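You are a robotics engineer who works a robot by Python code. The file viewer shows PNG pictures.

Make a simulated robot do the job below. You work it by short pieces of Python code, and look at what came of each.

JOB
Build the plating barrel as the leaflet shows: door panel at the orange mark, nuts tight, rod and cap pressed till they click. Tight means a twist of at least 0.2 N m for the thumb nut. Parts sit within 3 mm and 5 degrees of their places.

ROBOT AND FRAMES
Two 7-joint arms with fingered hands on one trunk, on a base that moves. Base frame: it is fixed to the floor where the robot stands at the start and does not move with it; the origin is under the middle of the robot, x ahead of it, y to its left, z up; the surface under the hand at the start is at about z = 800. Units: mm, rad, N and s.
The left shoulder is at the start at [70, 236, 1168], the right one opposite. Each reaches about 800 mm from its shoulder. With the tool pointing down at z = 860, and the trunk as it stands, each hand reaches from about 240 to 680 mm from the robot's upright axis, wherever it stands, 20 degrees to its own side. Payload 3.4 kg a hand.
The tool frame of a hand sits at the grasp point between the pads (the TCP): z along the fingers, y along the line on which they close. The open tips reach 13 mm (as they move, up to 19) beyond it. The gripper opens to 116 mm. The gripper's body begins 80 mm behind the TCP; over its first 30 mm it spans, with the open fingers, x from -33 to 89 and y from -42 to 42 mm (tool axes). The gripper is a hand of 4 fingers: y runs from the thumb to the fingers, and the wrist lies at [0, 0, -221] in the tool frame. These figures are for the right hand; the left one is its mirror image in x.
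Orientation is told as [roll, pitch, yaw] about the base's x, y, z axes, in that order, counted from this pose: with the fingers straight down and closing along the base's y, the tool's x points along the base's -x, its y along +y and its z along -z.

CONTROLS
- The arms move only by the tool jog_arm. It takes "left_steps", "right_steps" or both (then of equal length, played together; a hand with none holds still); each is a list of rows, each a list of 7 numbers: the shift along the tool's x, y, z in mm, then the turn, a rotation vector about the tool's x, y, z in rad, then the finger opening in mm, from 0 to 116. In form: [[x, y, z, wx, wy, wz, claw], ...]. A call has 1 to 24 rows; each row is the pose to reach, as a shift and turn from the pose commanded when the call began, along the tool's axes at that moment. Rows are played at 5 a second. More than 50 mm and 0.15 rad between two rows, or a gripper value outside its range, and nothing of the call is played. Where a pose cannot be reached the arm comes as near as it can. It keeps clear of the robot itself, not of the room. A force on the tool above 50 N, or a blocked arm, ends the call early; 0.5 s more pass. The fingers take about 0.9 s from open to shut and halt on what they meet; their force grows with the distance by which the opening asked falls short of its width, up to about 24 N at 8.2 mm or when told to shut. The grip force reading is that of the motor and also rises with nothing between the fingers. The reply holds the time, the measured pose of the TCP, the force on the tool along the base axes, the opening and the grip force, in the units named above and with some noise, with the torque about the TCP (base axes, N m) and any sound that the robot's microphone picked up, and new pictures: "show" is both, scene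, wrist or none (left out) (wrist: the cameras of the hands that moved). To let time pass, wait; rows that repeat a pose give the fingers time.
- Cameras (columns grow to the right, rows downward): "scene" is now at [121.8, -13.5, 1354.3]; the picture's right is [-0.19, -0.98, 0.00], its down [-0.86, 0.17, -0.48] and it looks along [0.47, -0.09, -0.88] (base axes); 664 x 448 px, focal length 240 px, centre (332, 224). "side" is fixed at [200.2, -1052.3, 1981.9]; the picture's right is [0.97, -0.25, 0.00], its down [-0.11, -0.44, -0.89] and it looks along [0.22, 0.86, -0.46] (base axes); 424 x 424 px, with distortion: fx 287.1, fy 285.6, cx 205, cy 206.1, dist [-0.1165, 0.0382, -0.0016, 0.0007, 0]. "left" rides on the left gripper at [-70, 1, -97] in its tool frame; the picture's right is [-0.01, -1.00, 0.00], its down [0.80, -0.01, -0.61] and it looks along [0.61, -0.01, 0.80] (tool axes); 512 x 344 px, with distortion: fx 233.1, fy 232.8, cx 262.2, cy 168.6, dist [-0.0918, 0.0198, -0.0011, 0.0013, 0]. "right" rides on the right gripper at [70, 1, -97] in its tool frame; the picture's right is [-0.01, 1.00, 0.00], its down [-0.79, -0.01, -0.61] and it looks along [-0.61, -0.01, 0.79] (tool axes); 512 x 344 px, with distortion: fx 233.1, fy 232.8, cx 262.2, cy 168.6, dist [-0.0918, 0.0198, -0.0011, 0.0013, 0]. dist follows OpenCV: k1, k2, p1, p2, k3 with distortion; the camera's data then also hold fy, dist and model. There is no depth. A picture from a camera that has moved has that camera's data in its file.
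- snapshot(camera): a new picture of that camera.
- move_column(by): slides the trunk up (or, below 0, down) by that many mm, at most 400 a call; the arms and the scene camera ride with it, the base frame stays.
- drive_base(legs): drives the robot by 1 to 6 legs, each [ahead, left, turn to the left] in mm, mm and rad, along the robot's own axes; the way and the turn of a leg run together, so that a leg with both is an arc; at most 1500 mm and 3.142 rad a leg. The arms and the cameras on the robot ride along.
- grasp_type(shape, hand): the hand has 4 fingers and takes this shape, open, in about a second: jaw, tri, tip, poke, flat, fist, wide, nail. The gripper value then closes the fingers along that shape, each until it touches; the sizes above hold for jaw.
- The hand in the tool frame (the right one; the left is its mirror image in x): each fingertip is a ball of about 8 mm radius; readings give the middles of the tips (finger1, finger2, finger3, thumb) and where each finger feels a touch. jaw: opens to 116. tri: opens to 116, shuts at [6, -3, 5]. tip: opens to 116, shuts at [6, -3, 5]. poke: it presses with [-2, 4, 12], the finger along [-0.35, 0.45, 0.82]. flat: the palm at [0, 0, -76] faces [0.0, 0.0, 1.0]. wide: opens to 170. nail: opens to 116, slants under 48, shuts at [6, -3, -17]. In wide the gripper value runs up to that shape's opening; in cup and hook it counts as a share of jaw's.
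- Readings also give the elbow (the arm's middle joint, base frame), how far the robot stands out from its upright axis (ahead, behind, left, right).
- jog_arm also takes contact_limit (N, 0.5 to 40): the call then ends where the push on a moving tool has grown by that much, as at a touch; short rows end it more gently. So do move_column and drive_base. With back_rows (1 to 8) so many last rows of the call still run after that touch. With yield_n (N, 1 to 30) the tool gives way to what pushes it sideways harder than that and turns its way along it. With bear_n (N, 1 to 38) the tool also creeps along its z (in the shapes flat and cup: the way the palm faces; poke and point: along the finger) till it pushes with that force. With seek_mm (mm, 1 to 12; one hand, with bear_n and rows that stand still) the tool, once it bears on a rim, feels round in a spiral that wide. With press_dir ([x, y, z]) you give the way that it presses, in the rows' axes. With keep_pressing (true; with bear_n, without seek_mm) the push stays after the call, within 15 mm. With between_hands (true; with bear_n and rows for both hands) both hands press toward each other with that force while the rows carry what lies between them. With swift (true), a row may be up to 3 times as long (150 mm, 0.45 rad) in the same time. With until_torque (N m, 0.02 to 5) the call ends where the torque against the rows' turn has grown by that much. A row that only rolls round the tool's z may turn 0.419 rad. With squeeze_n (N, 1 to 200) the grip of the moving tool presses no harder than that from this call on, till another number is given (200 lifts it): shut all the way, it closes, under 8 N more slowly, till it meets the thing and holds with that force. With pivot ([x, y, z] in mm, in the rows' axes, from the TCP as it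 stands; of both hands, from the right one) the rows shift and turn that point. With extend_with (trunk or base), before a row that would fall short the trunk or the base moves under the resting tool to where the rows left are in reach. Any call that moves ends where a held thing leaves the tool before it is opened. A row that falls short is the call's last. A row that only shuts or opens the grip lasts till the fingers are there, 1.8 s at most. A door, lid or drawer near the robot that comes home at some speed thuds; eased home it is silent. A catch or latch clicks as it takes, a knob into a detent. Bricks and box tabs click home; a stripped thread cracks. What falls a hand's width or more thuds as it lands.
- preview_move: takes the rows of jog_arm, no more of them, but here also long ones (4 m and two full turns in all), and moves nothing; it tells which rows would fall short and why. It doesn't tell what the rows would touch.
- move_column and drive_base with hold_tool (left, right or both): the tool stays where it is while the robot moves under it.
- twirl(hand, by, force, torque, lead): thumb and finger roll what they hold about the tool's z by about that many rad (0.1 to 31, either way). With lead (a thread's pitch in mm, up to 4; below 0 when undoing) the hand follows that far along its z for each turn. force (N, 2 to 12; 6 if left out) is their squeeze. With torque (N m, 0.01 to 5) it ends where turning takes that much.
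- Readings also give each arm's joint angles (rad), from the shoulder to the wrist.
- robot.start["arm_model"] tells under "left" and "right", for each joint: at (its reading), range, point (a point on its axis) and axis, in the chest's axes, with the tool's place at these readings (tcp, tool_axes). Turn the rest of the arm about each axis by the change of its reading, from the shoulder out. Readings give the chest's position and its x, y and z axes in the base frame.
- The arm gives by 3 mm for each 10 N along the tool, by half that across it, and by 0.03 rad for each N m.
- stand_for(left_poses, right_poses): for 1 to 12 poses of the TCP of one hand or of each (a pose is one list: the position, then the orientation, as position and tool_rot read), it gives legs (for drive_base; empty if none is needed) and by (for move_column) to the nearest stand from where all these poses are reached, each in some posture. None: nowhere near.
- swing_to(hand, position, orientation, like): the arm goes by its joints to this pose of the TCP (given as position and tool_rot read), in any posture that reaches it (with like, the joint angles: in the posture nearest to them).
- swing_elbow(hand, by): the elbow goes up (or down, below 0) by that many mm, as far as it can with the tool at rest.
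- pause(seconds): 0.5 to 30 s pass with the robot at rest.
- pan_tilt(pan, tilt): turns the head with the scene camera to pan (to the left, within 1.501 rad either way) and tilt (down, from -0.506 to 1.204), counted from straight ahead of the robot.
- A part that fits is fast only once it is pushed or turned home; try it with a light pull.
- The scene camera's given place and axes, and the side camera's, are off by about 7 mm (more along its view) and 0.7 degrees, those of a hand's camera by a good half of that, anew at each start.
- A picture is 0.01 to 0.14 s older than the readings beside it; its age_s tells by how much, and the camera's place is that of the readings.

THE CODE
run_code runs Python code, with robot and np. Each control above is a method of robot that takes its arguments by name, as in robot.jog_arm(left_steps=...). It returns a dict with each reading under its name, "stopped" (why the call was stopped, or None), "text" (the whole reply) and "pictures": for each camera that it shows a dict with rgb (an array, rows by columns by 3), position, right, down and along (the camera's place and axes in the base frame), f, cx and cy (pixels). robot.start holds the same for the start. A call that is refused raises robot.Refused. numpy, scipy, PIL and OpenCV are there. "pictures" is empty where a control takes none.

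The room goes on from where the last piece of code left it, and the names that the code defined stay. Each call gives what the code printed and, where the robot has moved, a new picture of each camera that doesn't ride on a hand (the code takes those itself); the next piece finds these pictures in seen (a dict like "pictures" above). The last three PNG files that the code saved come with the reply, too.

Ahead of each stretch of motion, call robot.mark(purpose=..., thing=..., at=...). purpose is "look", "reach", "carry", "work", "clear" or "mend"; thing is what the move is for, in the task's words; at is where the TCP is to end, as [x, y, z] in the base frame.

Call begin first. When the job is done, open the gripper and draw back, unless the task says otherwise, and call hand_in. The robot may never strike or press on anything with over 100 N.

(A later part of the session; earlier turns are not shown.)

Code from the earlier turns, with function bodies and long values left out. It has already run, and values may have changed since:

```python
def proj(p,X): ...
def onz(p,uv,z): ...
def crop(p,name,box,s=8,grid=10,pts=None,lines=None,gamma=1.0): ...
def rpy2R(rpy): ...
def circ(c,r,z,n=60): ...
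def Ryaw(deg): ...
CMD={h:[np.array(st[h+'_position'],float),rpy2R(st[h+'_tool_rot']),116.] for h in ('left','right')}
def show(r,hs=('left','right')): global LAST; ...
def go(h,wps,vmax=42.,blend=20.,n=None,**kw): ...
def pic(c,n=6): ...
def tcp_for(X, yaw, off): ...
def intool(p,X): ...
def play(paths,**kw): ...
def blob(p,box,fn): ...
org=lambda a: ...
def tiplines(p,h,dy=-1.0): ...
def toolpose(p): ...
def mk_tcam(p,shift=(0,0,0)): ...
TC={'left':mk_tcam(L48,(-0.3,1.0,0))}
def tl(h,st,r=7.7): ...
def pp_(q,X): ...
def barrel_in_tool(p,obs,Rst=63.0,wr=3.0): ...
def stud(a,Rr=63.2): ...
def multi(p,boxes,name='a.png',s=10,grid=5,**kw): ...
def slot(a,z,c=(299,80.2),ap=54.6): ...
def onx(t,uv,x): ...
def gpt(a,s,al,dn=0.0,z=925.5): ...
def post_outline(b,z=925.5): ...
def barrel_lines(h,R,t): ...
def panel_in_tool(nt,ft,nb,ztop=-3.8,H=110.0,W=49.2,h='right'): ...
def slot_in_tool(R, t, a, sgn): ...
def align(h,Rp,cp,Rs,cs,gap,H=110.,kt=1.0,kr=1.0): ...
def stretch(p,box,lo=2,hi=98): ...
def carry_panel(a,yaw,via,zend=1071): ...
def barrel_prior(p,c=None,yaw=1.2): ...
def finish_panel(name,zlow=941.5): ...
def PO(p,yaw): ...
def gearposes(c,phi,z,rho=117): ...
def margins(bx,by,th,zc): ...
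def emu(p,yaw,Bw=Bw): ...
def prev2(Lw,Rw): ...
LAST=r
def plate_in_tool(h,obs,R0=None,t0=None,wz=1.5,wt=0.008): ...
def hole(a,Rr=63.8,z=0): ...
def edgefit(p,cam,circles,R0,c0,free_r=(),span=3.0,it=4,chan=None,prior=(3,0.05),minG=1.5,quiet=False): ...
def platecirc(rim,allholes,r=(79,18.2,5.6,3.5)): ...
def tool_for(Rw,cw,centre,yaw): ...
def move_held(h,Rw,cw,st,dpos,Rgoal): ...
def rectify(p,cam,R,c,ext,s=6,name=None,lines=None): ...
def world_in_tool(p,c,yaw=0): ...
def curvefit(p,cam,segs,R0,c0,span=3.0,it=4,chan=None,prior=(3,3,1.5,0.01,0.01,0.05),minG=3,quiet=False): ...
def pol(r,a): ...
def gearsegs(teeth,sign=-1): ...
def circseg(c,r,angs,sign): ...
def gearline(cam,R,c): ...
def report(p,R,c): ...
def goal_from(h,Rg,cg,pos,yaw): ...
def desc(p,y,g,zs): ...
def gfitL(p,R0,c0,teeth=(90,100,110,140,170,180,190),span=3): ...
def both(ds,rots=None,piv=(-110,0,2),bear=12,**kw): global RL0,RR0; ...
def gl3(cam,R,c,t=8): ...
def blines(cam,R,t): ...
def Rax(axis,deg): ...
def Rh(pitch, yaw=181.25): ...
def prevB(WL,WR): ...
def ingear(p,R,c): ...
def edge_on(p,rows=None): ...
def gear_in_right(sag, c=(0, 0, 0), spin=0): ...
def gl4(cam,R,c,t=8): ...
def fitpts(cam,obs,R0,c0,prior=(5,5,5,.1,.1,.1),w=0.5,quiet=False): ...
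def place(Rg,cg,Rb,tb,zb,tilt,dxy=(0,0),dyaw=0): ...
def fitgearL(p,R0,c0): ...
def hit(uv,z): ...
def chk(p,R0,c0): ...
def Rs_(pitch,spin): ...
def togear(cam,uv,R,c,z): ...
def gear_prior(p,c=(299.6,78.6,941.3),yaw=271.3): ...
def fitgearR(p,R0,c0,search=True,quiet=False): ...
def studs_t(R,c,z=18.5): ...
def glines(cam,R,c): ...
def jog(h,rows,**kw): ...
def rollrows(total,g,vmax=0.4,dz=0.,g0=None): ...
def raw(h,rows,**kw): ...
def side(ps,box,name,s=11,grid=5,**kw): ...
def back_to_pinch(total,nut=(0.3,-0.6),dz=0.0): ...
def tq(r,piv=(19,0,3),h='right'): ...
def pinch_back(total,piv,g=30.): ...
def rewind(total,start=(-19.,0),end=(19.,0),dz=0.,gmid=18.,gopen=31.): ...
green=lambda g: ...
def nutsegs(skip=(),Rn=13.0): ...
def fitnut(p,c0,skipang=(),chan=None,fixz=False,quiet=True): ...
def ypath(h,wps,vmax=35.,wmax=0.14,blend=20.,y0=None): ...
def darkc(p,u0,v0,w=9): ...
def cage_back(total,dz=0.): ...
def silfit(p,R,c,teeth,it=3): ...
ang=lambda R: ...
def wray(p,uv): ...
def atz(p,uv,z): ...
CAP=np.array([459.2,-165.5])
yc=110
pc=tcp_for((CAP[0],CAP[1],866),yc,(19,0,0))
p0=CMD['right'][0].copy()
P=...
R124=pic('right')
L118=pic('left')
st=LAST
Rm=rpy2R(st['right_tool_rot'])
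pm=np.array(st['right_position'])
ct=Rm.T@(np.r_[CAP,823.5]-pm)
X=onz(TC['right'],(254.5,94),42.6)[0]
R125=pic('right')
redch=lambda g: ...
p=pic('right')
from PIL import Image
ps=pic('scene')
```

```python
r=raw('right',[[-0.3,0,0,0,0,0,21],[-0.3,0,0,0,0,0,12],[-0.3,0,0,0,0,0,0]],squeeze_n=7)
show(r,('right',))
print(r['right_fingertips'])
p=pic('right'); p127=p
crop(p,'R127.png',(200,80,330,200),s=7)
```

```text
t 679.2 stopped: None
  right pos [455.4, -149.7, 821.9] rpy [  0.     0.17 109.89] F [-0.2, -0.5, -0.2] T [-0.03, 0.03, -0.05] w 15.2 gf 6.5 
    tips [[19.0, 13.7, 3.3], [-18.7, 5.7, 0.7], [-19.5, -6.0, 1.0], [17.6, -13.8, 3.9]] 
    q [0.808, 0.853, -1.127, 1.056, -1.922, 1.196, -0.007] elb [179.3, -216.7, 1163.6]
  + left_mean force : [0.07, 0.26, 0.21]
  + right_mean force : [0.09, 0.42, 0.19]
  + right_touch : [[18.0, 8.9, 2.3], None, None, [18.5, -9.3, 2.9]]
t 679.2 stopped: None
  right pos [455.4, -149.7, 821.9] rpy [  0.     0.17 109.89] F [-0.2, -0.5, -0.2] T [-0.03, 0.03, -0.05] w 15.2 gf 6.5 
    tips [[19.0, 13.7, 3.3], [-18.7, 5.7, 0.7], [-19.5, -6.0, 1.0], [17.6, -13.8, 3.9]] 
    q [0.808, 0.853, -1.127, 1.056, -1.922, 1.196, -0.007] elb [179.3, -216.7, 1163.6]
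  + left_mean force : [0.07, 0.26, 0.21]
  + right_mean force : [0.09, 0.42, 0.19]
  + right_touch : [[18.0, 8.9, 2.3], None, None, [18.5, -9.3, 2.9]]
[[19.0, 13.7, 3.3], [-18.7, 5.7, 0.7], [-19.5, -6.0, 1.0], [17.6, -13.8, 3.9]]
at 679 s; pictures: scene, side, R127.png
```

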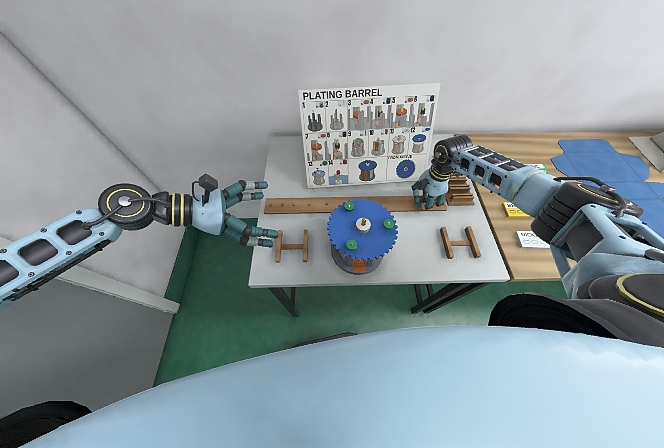

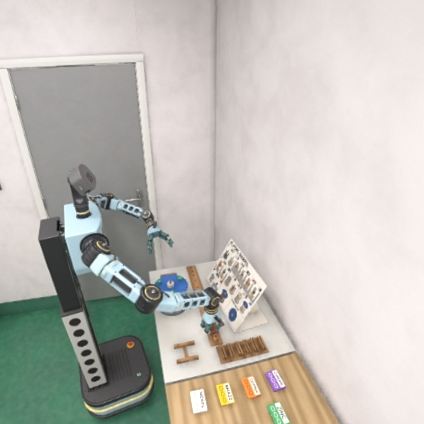

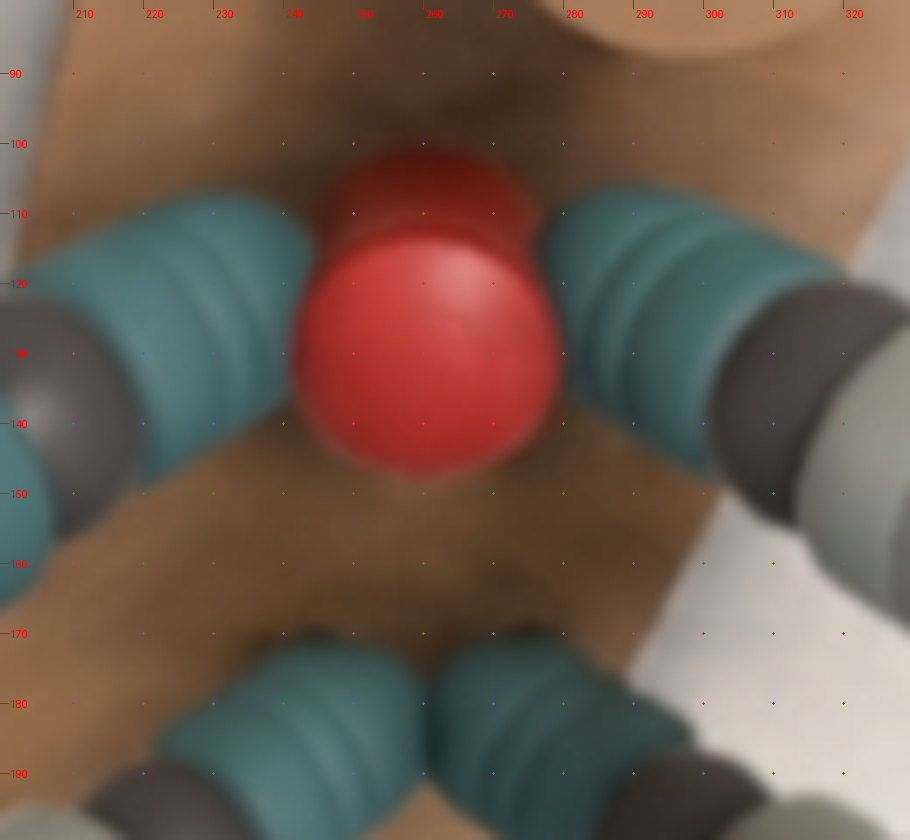

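```python
Rr=Ryaw(110)
rodxy=np.array([298.3,79.2])
capt=np.array([18.3,-0.2,0.0])
tgt=np.r_[rodxy,1012]-Rr@capt
print(tgt)
robot.mark(purpose='carry',thing='red cap',at=[float(v) for v in (tgt[0],tgt[1],996)])
r=raw('right',[[0,0,-3,0,0,0,0],[0,0,-9,0,0,0,0],[0,0,-17,0,0,0,0],[0,0,-27,0,0,0,0]],squeeze_n=12)
p=pic('right'); p128=p
crop(p,'R128.png',(200,40,330,200),s=6)
```

```text
[ 291.85   96.33 1012.  ]
t 680.4 stopped: None
  right pos [455.0, -150.7, 848.6] rpy [ -0.11   0.29 109.89] F [0.2, 0.4, 0.0] T [0.03, -0.02, -0.02] w 12.9 gf 12.2 
    tips [[19.0, 13.7, 3.3], [-18.8, 5.3, 1.3], [-19.3, -6.0, 1.1], [17.4, -13.0, 4.1]] 
    q [0.827, 0.915, -1.115, 1.157, -1.913, 1.251, 0.03] elb [176.9, -228.3, 1174.4]
  + right_touch : [[17.2, 8.7, 2.5], None, None, [18.1, -8.2, 3.2]]
at 680 s; pictures: scene, side, R128.png
```

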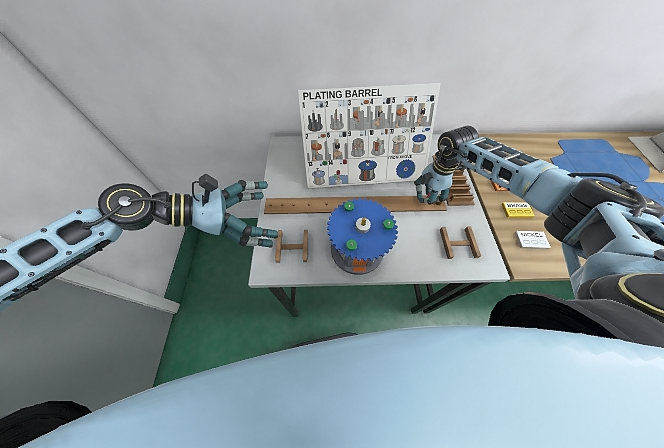

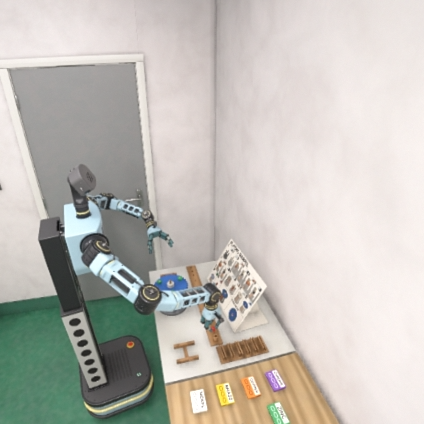

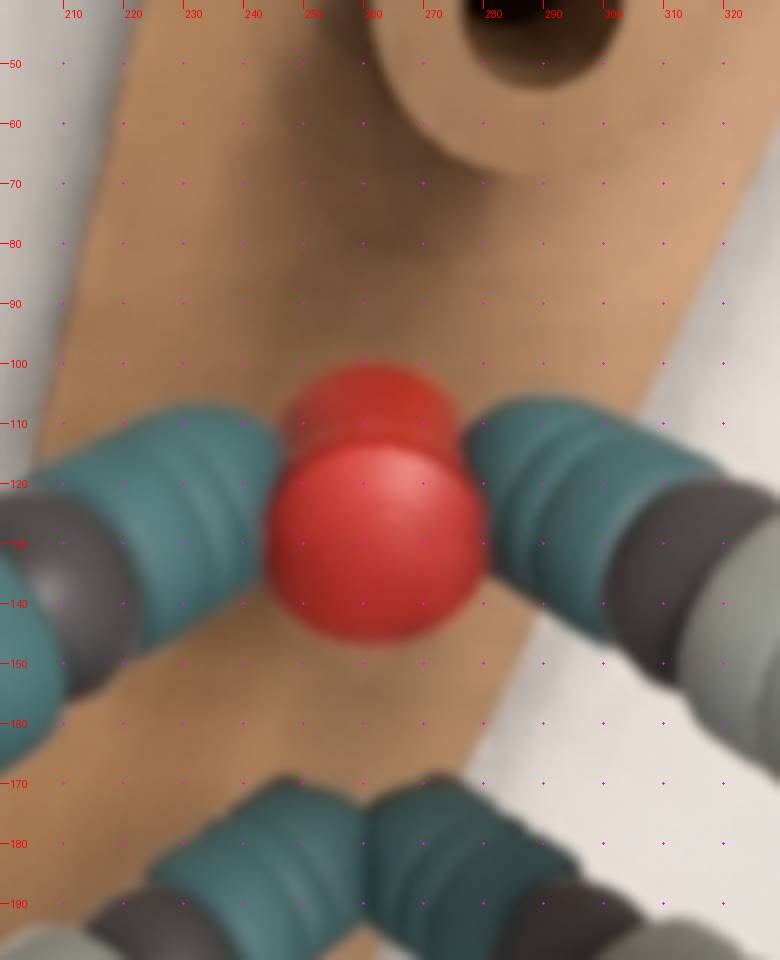

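```python
wps=[(np.array([447.,-135,975]),110,0),(np.array([345.,15,1026]),110,0),(np.array([tgt[0],tgt[1],1012.]),110,0)]
rows=ypath('right',wps,vmax=32,blend=45,y0=110)
print(len(rows))
for w in rows: print(np.round(w[0],1), w[2])
print(CMD['right'][0])
```

```text
15
[ 454.5 -149.7  856.3] 0.0
[ 453.  -146.9  879.4] 0.0
[ 451.  -142.9  911.1] 0.0
[ 448.7 -138.5  942.3] 0.0
[ 442.9 -129.2  968.2] 0.0
[ 429.6 -109.4  982.9] 0.0
[412.6 -84.5 992.2] 0.0
[ 395.3  -59.  1000.8] 0.0
[ 378.   -33.5 1009.5] 0.0
[ 360.7   -8.  1017.7] 0.0
[ 343.3   17.8 1022.4] 0.0
[ 326.    44.1 1020.8] 0.0
[ 308.7   70.5 1016.4] 0.0
[ 296.1   89.9 1013.1] 0.0
[ 291.9   96.3 1012. ] 0.0
[ 455.  -150.7  848.6]
at 680 s; pictures: none, as the robot has not moved
```

```python
r=play({'right':rows})
p=pic('right'); p129=p
pl=pic('left'); pl129=pl
Image.fromarray(p['rgb']).resize((1024,688),Image.LANCZOS).save('R129.png')
crop(p,'R129c.png',(210,40,315,160),s=8)
crop(pl,'L129.png',(240,0,360,80),s=8)
```

```text
t 684.4 stopped: None
  right pos [292.4, 97.9, 1014.6] rpy [  0.11  -0.29 109.89] F [0.3, -0.3, 0.0] T [-0.02, 0.03, 0.03] w 12.9 gf 11.9 
    tips [[19.0, 13.7, 3.3], [-18.8, 5.3, 1.3], [-19.3, -6.0, 1.1], [17.4, -13.0, 4.1]] 
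    q [1.0, 0.771, -1.15, 2.101, -1.916, 1.765, 1.044] elb [209.3, -193.3, 1186.8]
  + right_touch : [[17.7, 8.9, 2.7], None, None, [17.3, -7.4, 2.7]]
at 684 s; pictures: scene, side, R129.png, R129c.png, L129.png
```

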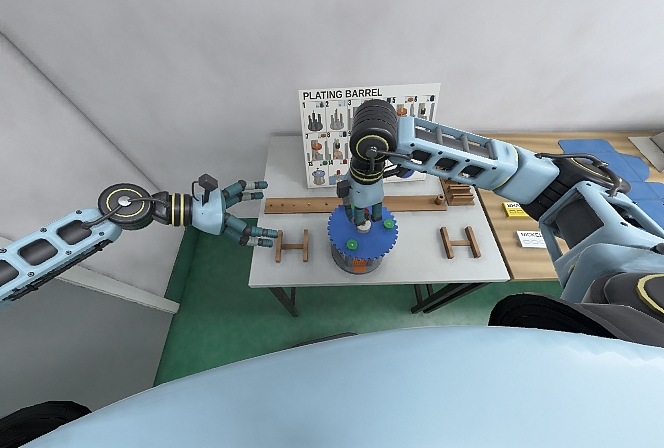

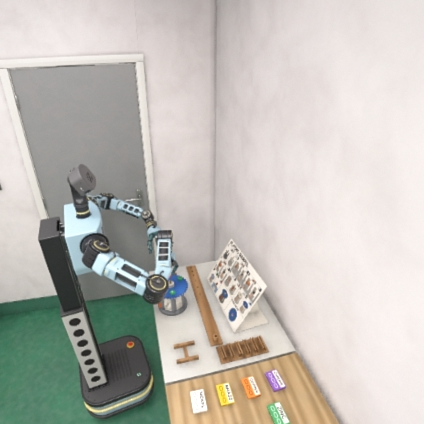

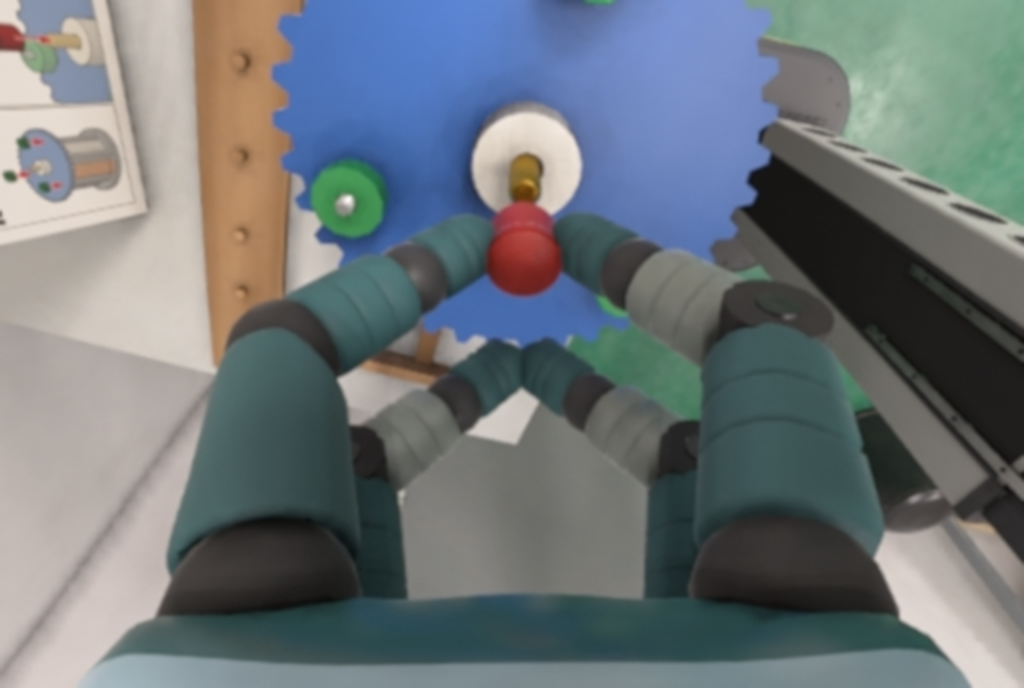

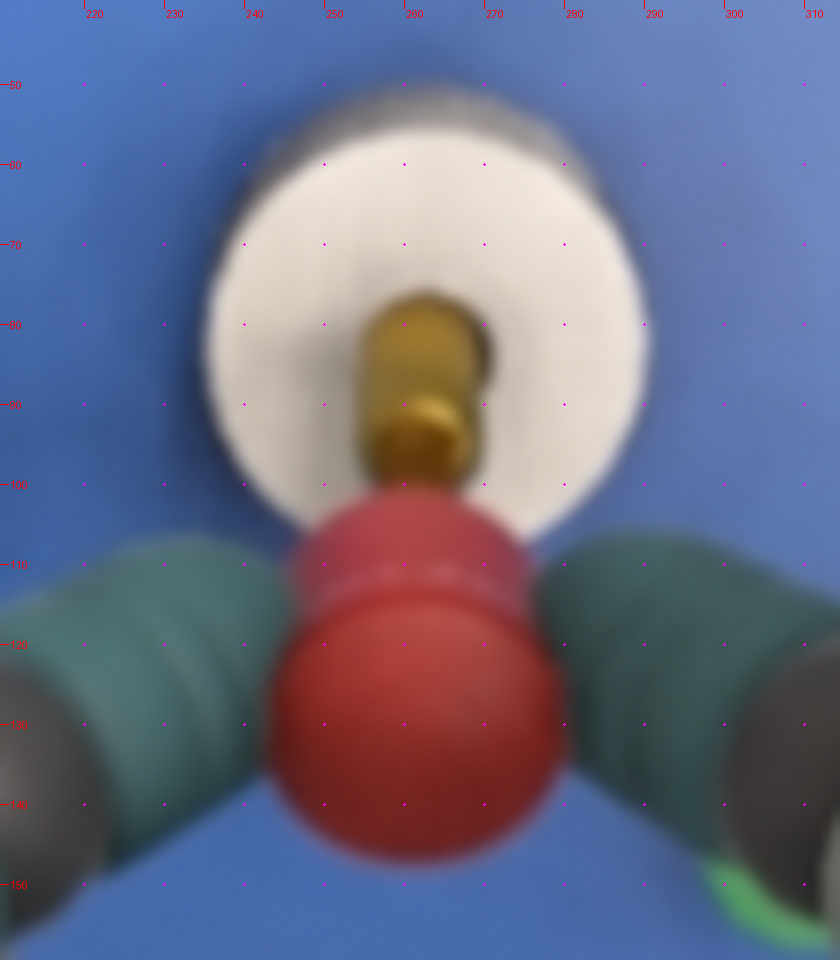

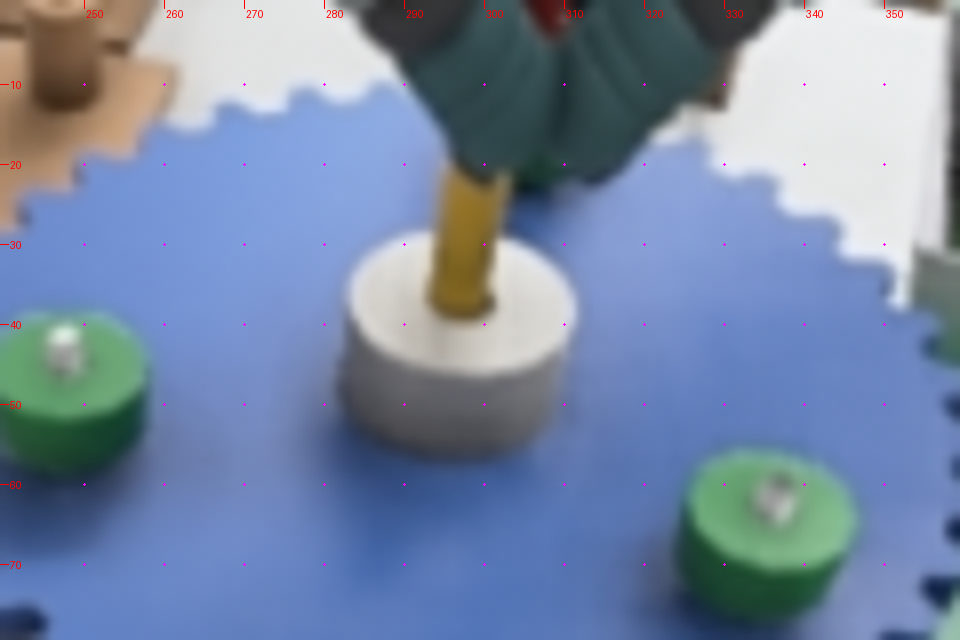

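```python
cam=TC['right']
R0,c0=gear_prior(p129,c=(298.3,79.2,940.7),yaw=270)
try:
    out=fitgearR(p129,R0,c0)
    print(out)
    Rg,cg=out[0],out[1]
    report(p129,Rg,cg)
    print('rod top tool',cg+Rg@np.array([0,0,38.5]),'boss top',cg+Rg@np.array([0,0,15.6]))
except Exception as e:
    import traceback; traceback.print_exc()
for z in (33,35,37): print('rod top',z,onz(cam,(262.0,95.3),z))
for z in (56,58,60): print('boss',z,onz(cam,(262.8,55.4),z),onz(cam,(235.2,82.5),z),onz(cam,(290.3,82.5),z))
for z in (15,17,19): print('cap bottom near edge',z,onz(cam,(261.2,100.2),z))
for z in (-2,-1,0,1): print('cap rim',z,onz(cam,(261.3,113.5),z),onz(cam,(261.3,147.7),z),onz(cam,(243,130),z),onz(cam,(279.8,130),z))
```

```text
n 94 of 96 med px 0.14 c [21.    1.26 73.71] drot [-0.33  0.   -0.14]
(array([[ 0.94,  0.34, -0.  ],
       [ 0.34, -0.94, -0.  ],
       [-0.  ,  0.  , -1.  ]]), array([21.  ,  1.26, 73.71]))
   base: [298.1   78.02 940.79] rot [ -0.26   0.26 -90.14]
rod top tool [20.89  1.13 35.21] boss top [20.96  1.21 58.11]
rod top 33 [[22.56  0.87 33.  ]]
rod top 35 [[21.84  0.87 35.  ]]
rod top 37 [[21.13  0.88 37.  ]]
boss 56 [[39.68  1.69 56.  ]] [[ 23.26 -16.45  56.  ]] [[22.77 19.53 56.  ]]
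boss 58 [[39.29  1.71 58.  ]] [[ 22.66 -16.67  58.  ]] [[22.17 19.77 58.  ]]
boss 60 [[38.91  1.72 60.  ]] [[ 22.07 -16.89  60.  ]] [[21.56 20.02 60.  ]]
cap bottom near edge 15 [[26.48  0.38 15.  ]]
cap bottom near edge 17 [[25.72  0.38 17.  ]]
cap bottom near edge 19 [[24.96  0.38 19.  ]]
cap rim -2 [[26.86  0.35 -2.  ]] [[ 9.16  0.13 -2.  ]] [[18.87 -8.14 -2.  ]] [[18.62  8.74 -2.  ]]
cap rim -1 [[26.42  0.35 -1.  ]] [[ 8.53  0.13 -1.  ]] [[18.35 -8.23 -1.  ]] [[18.09  8.83 -1.  ]]
cap rim 0 [[25.97  0.35  0.  ]] [[7.9  0.13 0.  ]] [[17.82 -8.32  0.  ]] [[17.56  8.92  0.  ]]
cap rim 1 [[25.53  0.35  1.  ]] [[7.28 0.13 1.  ]] [[17.29 -8.41  1.  ]] [[17.03  9.01  1.  ]]
at 684 s; pictures: none, as the robot has not moved
```

```python
print(CMD['right'][0])
r=raw('right',[[1.2,0,4,0,0,0,0],[2.2,0,8,0,0,0,0],[2.7,0,11,0,0,0,0],[2.7,0,12,0,0,0,0]])
p=pic('right'); p130=p
R0,c0=gear_prior(p,c=(298.1,78.0,940.8),yaw=269.9)
Rg,cg=fitgearR(p,R0,c0)[:2]
report(p,Rg,cg)
print('rod top tool',cg+Rg@np.array([0,0,38.5]),'boss top',cg+Rg@np.array([0,0,15.6]))
crop(p,'R130c.png',(210,40,315,160),s=8)
```

```text
[ 291.85   96.33 1012.  ]
t 685.6 stopped: None
  right pos [292.6, 94.6, 1003.4] rpy [  0.11  -0.29 109.89] F [-0.4, -0.8, -0.6] T [0.01, -0.03, 0.02] w 12.9 gf 11.6 
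    tips [[19.0, 13.7, 3.3], [-18.8, 5.3, 1.3], [-19.3, -6.0, 1.1], [17.4, -13.0, 4.1]] 
    q [0.977, 0.787, -1.162, 2.096, -1.941, 1.735, 1.026] elb [206.1, -197.4, 1183.2]
  + right_touch : [[17.6, 9.0, 3.4], None, None, [18.2, -7.2, 3.2]]
n 88 of 88 med px 0.15 c [16.79  0.68 61.65] drot [-0.16  0.48 -0.13]
   base: [297.46  78.83 941.67] rot [  0.25   0.51 -90.23]
rod top tool [16.94  0.76 23.15] boss top [16.85  0.71 46.05]
at 686 s; pictures: scene, side, R130c.png
```

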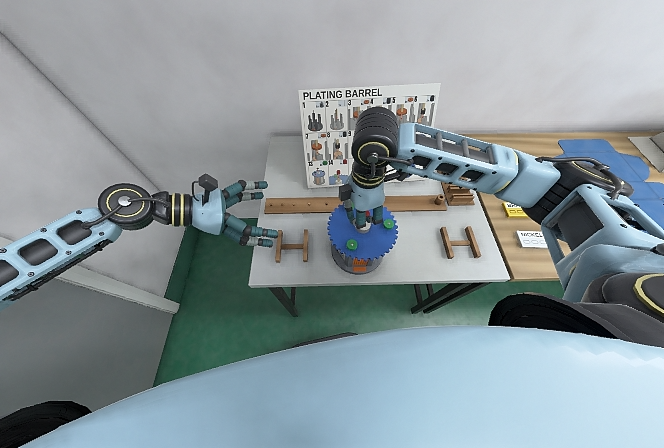

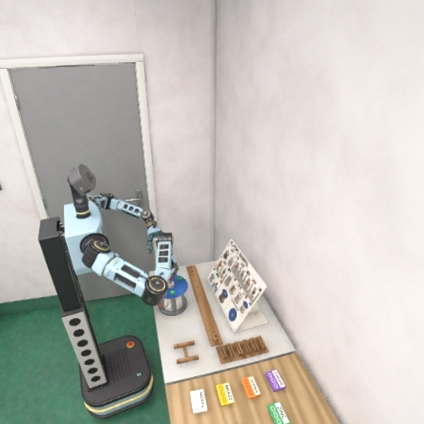

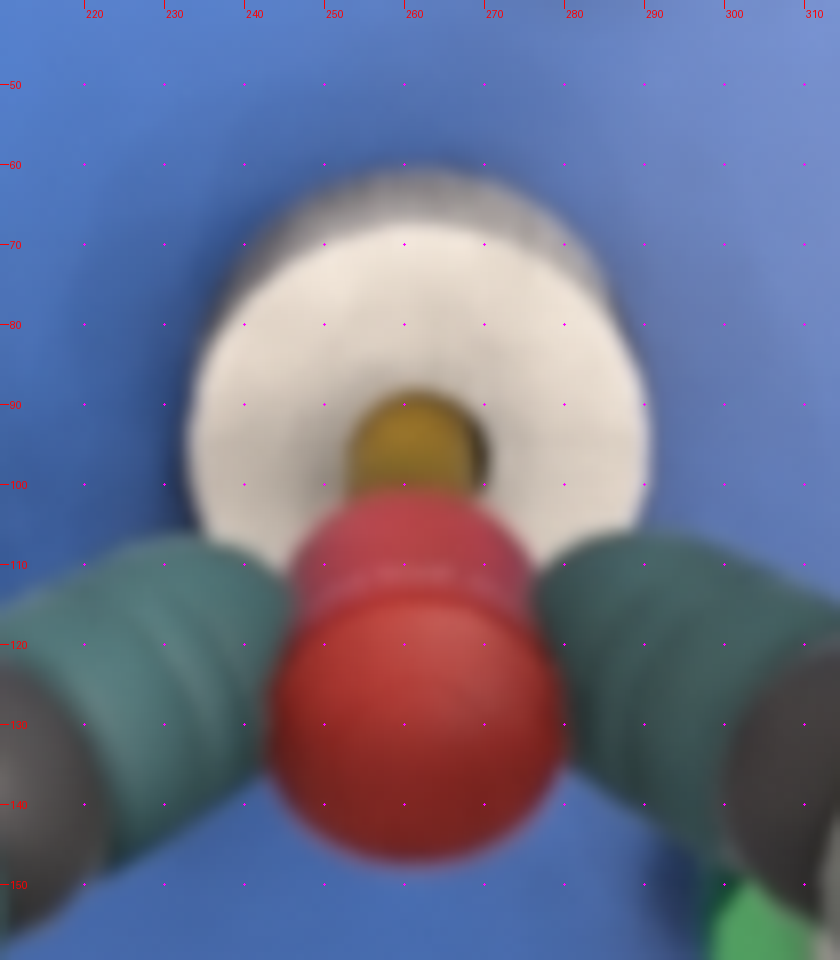

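```python
r=raw('right',[[-0.1,0.1,z,0,0,0,0] for z in (3,6,8,10,12,14,16,18,20,22)],contact_limit=3)
p=pic('right'); p131=p
R0,c0=gear_prior(p,c=(297.8,78.4,941.2),yaw=269.9)
Rg,cg=fitgearR(p,R0,c0)[:2]
report(p,Rg,cg)
print('rod top tool',cg+Rg@np.array([0,0,38.5]),'boss top',cg+Rg@np.array([0,0,15.6]))
crop(p,'R131c.png',(210,50,315,170),s=8)
pl=pic('left'); crop(pl,'L131.png',(240,0,360,80),s=8)
```

```text
t 688.3 stopped: stopped in row 10 (right hand): the force on the tool changed by as much as was asked; the commanded pose now lies on the row's line, as far along as the tool got
  right pos [292.4, 94.1, 984.7] rpy [  0.11  -0.17 109.89] F [0.5, -0.3, 0.2] T [0.01, 0.02, 0.03] w 13.1 gf 12.1 
    tips [[18.7, 12.2, 4.2], [-18.8, 5.3, 1.3], [-19.3, -6.0, 1.1], [17.4, -13.0, 4.1]] 
    q [0.948, 0.787, -1.19, 2.08, -1.983, 1.696, 1.018] elb [203.0, -199.1, 1181.9]
  + right_touch : [[18.5, 7.8, 3.0], None, None, [17.9, -8.4, 2.9]]
  + stopped in row 10 (right hand) : the force on the tool changed by as much as was asked; the commanded pose now lies on the row's line, as far along as the tool got
n 78 of 80 med px 0.11 c [16.98  0.29 42.41] drot [-0.24  0.47 -0.11]
   base: [297.78  78.12 942.24] rot [  0.18   0.56 -90.21]
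rod top tool [17.22  0.32  3.91] boss top [17.08  0.3  26.81]
at 688 s; pictures: scene, side, R131c.png, L131.png
```

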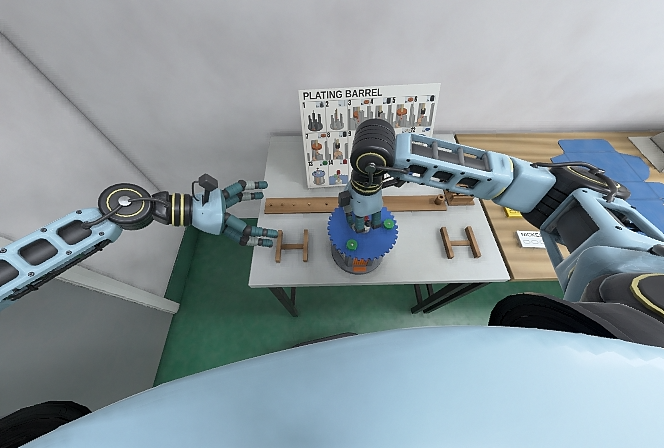

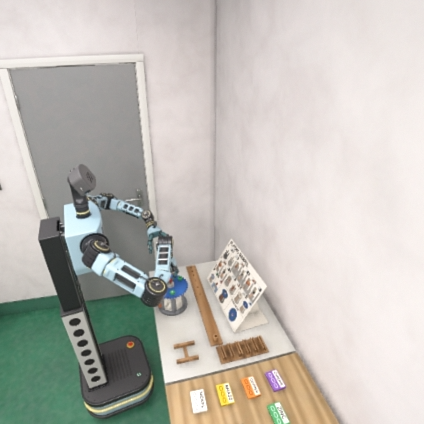

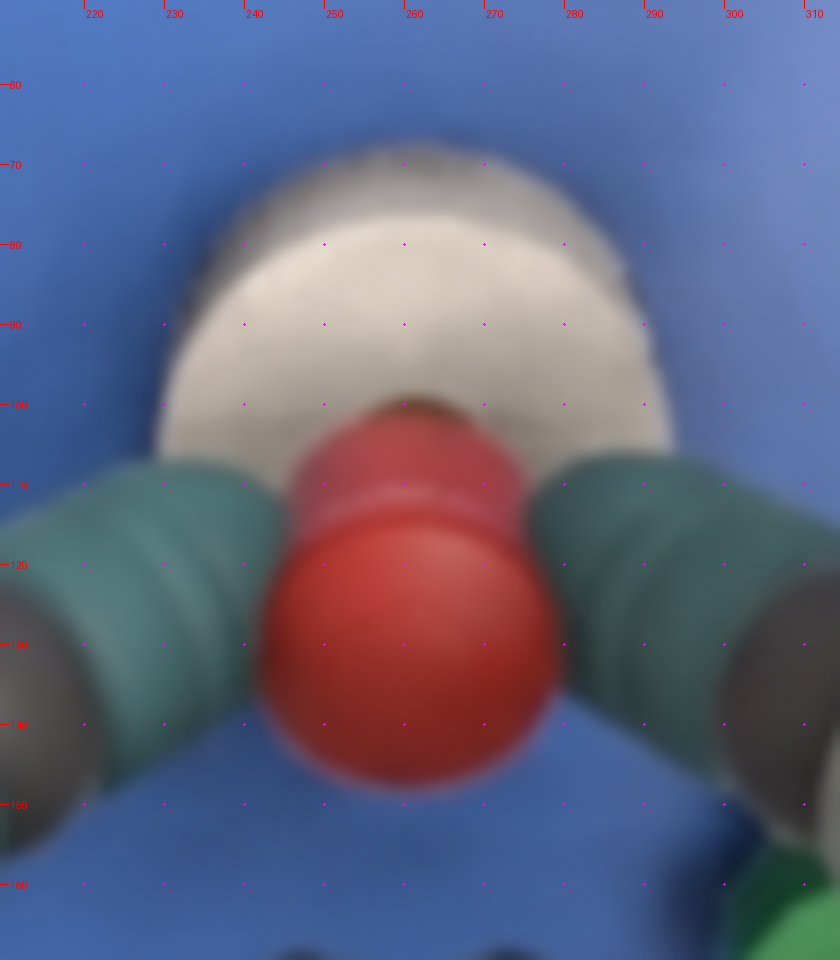

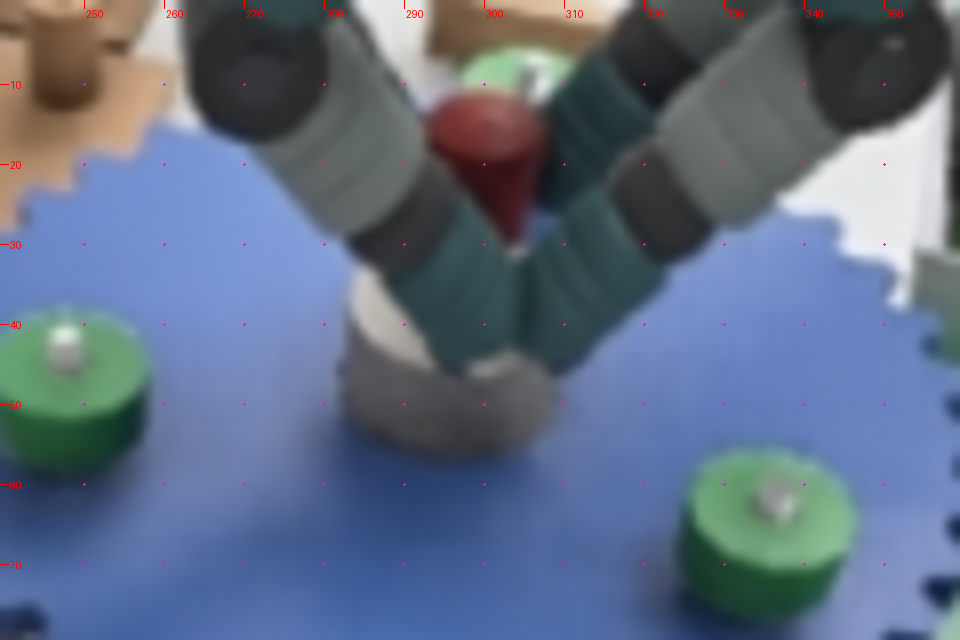

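```python
c=CMD['right'][0]
robot.mark(purpose='work',thing='red cap',at=[float(c[0]),float(c[1]),float(c[2]-4)])
r=raw('right',[[0,0,z,0,0,0,0] for z in (0.3,1.5,3,4.5,6,7.5,9,10.5)],contact_limit=22,squeeze_n=200)
print(r['text'][:1500])
p=pic('right'); p132=p
R0,c0=gear_prior(p,c=(297.8,78.4,941.8),yaw=269.9)
Rg,cg=fitgearR(p,R0,c0)[:2]
report(p,Rg,cg)
print('rod top tool',cg+Rg@np.array([0,0,38.5]),'boss top',cg+Rg@np.array([0,0,15.6]))
crop(p,'R132c.png',(210,50,315,170),s=8)
pl=pic('left'); crop(pl,'L132.png',(240,0,360,80),s=8)
```

```text
t 690.2 stopped: None
  right pos [292.4, 95.7, 979.2] rpy [ -0.23   0.17 109.89] F [0.3, -0.4, 18.3] T [-0.32, -0.12, -0.01] w 13.3 gf 24.2 
    tips [[19.1, 12.2, 2.7], [-19.1, 3.7, 1.2], [-19.3, -6.0, 1.1], [17.5, -12.5, 2.8]] 
    q [0.944, 0.782, -1.197, 2.073, -2.0, 1.691, 1.014] elb [199.3, -196.0, 1178.1]
  + right_touch : [[18.3, 7.9, 3.0], None, None, [18.5, -8.9, 3.6]]
  + heard : snap
time: 690.2
left_position: [281.2, 301.7, 1040.7]
left_tool_rot: [0.006, -1.086, -1.312]
left_ft_force: [0.1, -0.3, 0.2]
left_wrist_torque: [-0.01, -0.01, 0.0]
left_gripper_width: 109.3
left_grasp_force: 0.2
left_shape: jaw
left_fingertips: [[-19.1, 63.0, 4.8], [19.0, 62.7, 4.6], [18.8, -63.4, 5.6], [-18.8, -62.9, 5.3]]
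left_joint angles: [0.808, 1.11, -1.185, 2.0, -1.023, 0.684, -2.749]
left_elbow: [-18.2, 655.2, 1199.7]
right_position: [292.4, 95.7, 979.2]
right_tool_rot: [-0.004, 0.003, 1.918]
right_ft_force: [0.3, -0.4, 18.3]
right_wrist_torque: [-0.32, -0.12, -0.01]
right_gripper_width: 13.3
right_grasp_force: 24.2
right_shape: jaw
right_fingertips: [[19.1, 12.2, 2.7], [-19.1, 3.7, 1.2], [-19.3, -6.0, 1.1], [17.5, -12.5, 2.8]]
right_touch: [[18.3, 7.9, 3.0], -, -, [18.5, -8.9, 3.6]]
right_joint angles: [0.944, 0.782, -1.197, 2.073, -2.0, 1.691, 1.014]
right_elbow: [199.3, -196.0, 1178.1]
right joints allow a turn about the tool's z of: [2.094, -4.014]
trunk travel left (down, up): [-799.0, 141.0]
robot x, y, heading: [-118.4, 161.7, 0.186]
stands out: [489.0, 263.0, 541.0, 478.0]
chest position: [-114.6, 163.1, 1292.7]
chest axes: [[0.9837, 0.18, -0.0007], [-0.18, 0.9837, -0.0009], [0.0006, 0.001, 1.0]]
head pan, tilt: [-0.192, 1.072]
heard: snap
n 78 of 80 med px 0.11 c [17.15  0.22 39.33] drot [-0.17  0.5  -0.1 ]
   base: [298.22  79.44 939.92] rot [  0.25   0.52 -90.2 ]
rod top tool [17.62  0.07  0.84] boss top [17.34  0.16 23.74]
at 690 s; pictures: scene, side, R132c.png, L132.png
```

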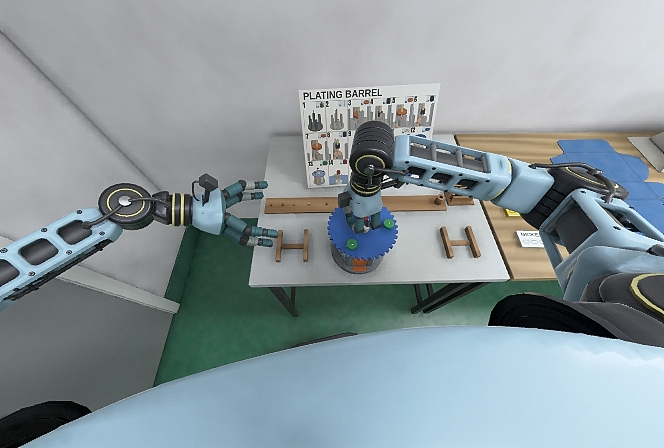

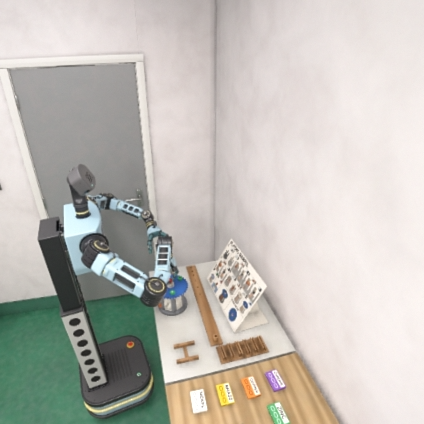

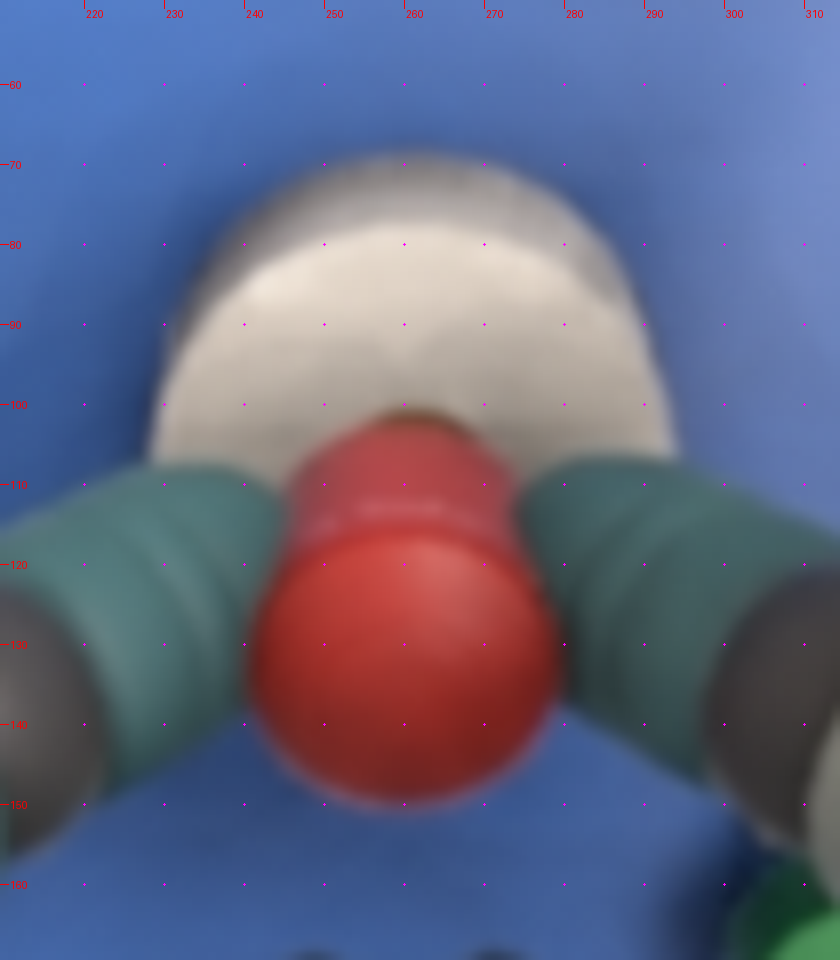

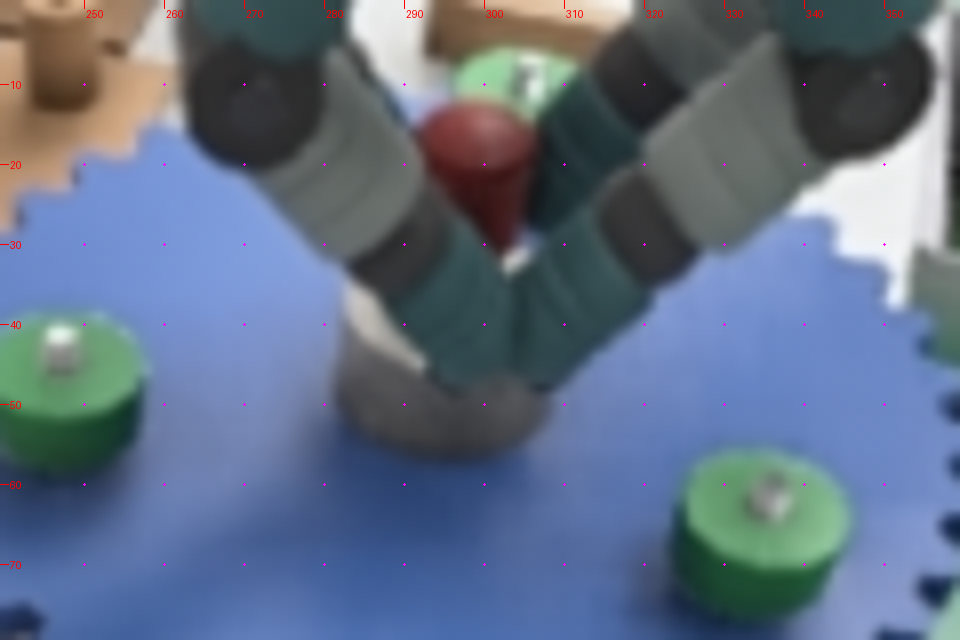

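```python
print(CMD['right'][0])
r=raw('right',[[0,0,z,0,0,0,0] for z in (-3,-5.5,-6.2)])
fz=r['right_ft_force'][2]
print('fz',fz)
```

```text
[292.4  95.7 979.2]
t 690.9 stopped: None
  right pos [292.3, 94.5, 980.7] rpy [  0.06   0.06 109.95] F [0.6, 0.2, 6.3] T [-0.14, -0.05, -0.02] w 13.2 gf 24.4 
    tips [[19.1, 12.2, 2.7], [-19.1, 3.7, 1.2], [-19.3, -6.0, 1.1], [17.5, -12.5, 2.8]] 
    q [0.946, 0.784, -1.194, 2.077, -1.991, 1.695, 1.016] elb [202.2, -196.3, 1177.9]
  + right_touch : [[18.9, 7.6, 2.1], None, None, [18.0, -9.6, 3.1]]
fz 6.3
at 691 s; pictures: scene, side
```

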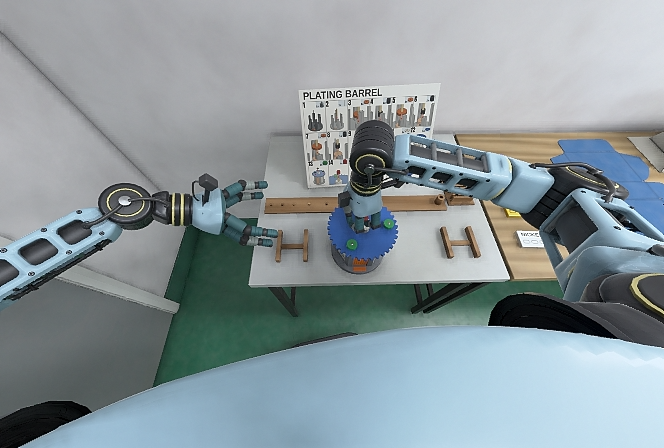

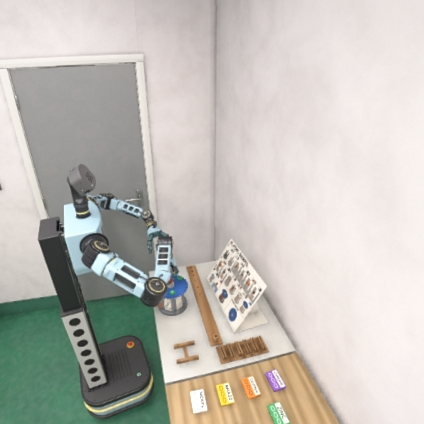

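```python
r=raw('right',[[0,0,z,0,0,0,0] for z in (-2.2,-3.8,-4.5,-4.5,-4.5)])
p=pic('right'); p133=p
R0,c0=gear_prior(p,c=(297.8,78.4,941.0),yaw=269.9)
Rg,cg=fitgearR(p,R0,c0)[:2]
report(p,Rg,cg)
print('rod top tool',cg+Rg@np.array([0,0,38.5]),'boss top',cg+Rg@np.array([0,0,15.6]))
pl=pic('left'); crop(pl,'L133.png',(240,0,360,80),s=8)
```

```text
t 692.0 stopped: None
  right pos [292.5, 94.2, 981.9] rpy [  0.17  -0.4  109.84] F [-0.5, -0.3, -4.2] T [0.1, 0.01, 0.01] w 13.0 gf 23.8 
    tips [[18.8, 12.1, 2.5], [-19.1, 3.7, 1.2], [-19.3, -6.0, 1.1], [17.5, -12.5, 2.8]] 
    q [0.946, 0.785, -1.19, 2.079, -1.984, 1.695, 1.016] elb [200.6, -197.0, 1176.2]
  + left_mean force : [0.17, 0.02, 0.08]
  + right_mean force : [-0.57, 0.06, -4.15]
  + right_touch : [[18.0, 8.5, 3.1], None, None, [18.1, -9.2, 3.6]]
n 78 of 80 med px 0.12 c [17.28  0.37 41.14] drot [-0.32  0.58 -0.1 ]
   base: [297.8   78.05 940.64] rot [  0.2    0.71 -90.19]
rod top tool [17.45  0.42  2.64] boss top [17.35  0.39 25.54]
at 692 s; pictures: scene, side, L133.png
```

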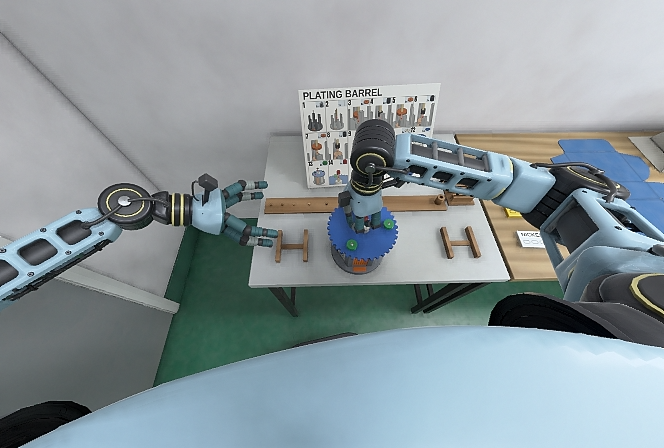

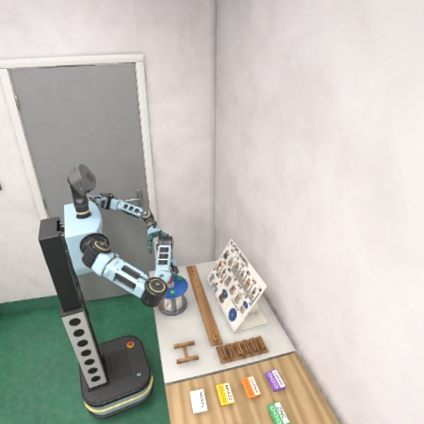

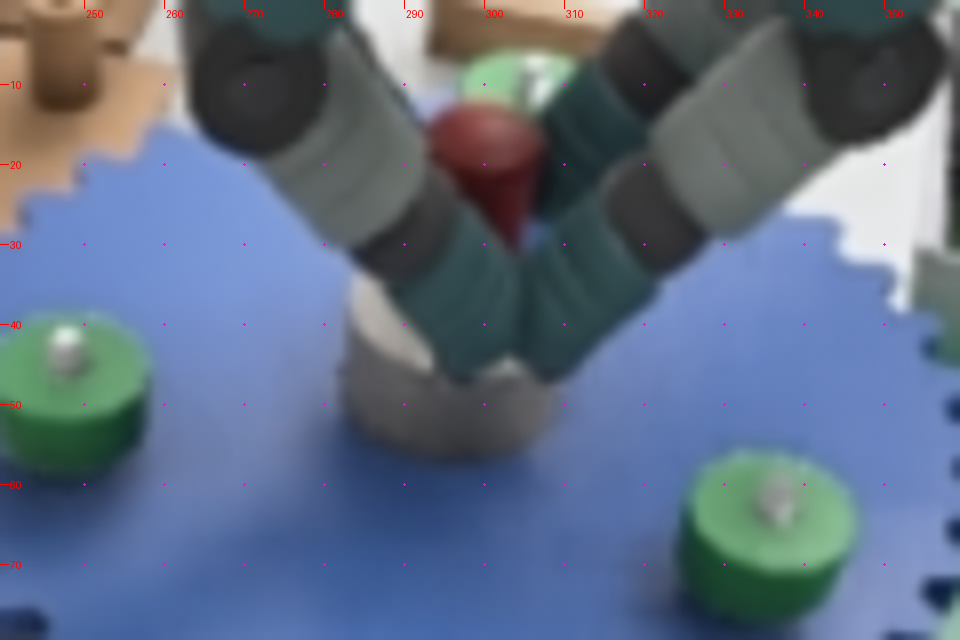

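```python
robot.mark(purpose='clear',thing='red cap',at=[300.,-150.,1060.])
r=raw('right',[[0,0,1.6,0,0,0,0],[0,0,1.8,0,0,0,22],[0,0,1.5,0,0,0,36],[0,0,-6,0,0,0,44],[0,0,-22,0,0,0,52],[0,0,-45,0,0,0,60]])
p=pic('right'); p134=p
pl=pic('left'); pl134=pl
crop(pl,'L134.png',(240,0,360,80),s=8)
Image.fromarray(p['rgb']).resize((1024,688),Image.LANCZOS).save('R134.png')
wps=[(np.array([292.,60,1062]),110,80),(np.array([300.,-150,1062]),100,100)]
rows=ypath('right',wps,vmax=40,blend=30,y0=110)
r=play({'right':rows})
ps=pic('scene'); crop(ps,'S135.png',(300,170,430,290),s=8,grid=1000)
```

```text
t 694.7 stopped: None
  right pos [291.5, 96.0, 1029.3] rpy [ -0.06  -0.29 109.95] F [-1.6, 0.8, 0.8] T [0.0, 0.0, -0.03] w 59.5 gf 0.0 
    tips [[19.3, 37.9, 4.5], [-19.2, 38.0, 4.9], [-19.3, -38.5, 4.4], [17.6, -37.7, 5.4]] 
    q [1.016, 0.782, -1.126, 2.122, -1.887, 1.789, 1.051] elb [212.6, -198.0, 1191.8]
t 697.4 stopped: None
  right pos [300.5, -151.2, 1060.6] rpy [  0.4    0.   100.04] F [-0.2, 0.2, 0.4] T [-0.01, 0.02, 0.0] w 100.9 gf 0.1 
    tips [[20.0, 58.4, 5.1], [-18.0, 57.7, 5.0], [-19.0, -58.8, 4.8], [18.8, -58.7, 4.8]] 
    q [0.859, 1.677, -0.922, 2.185, -1.546, 1.485, 0.536] elb [50.4, -327.5, 1308.1]
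at 697 s; pictures: scene, side, L134.png, R134.png, S135.png
```

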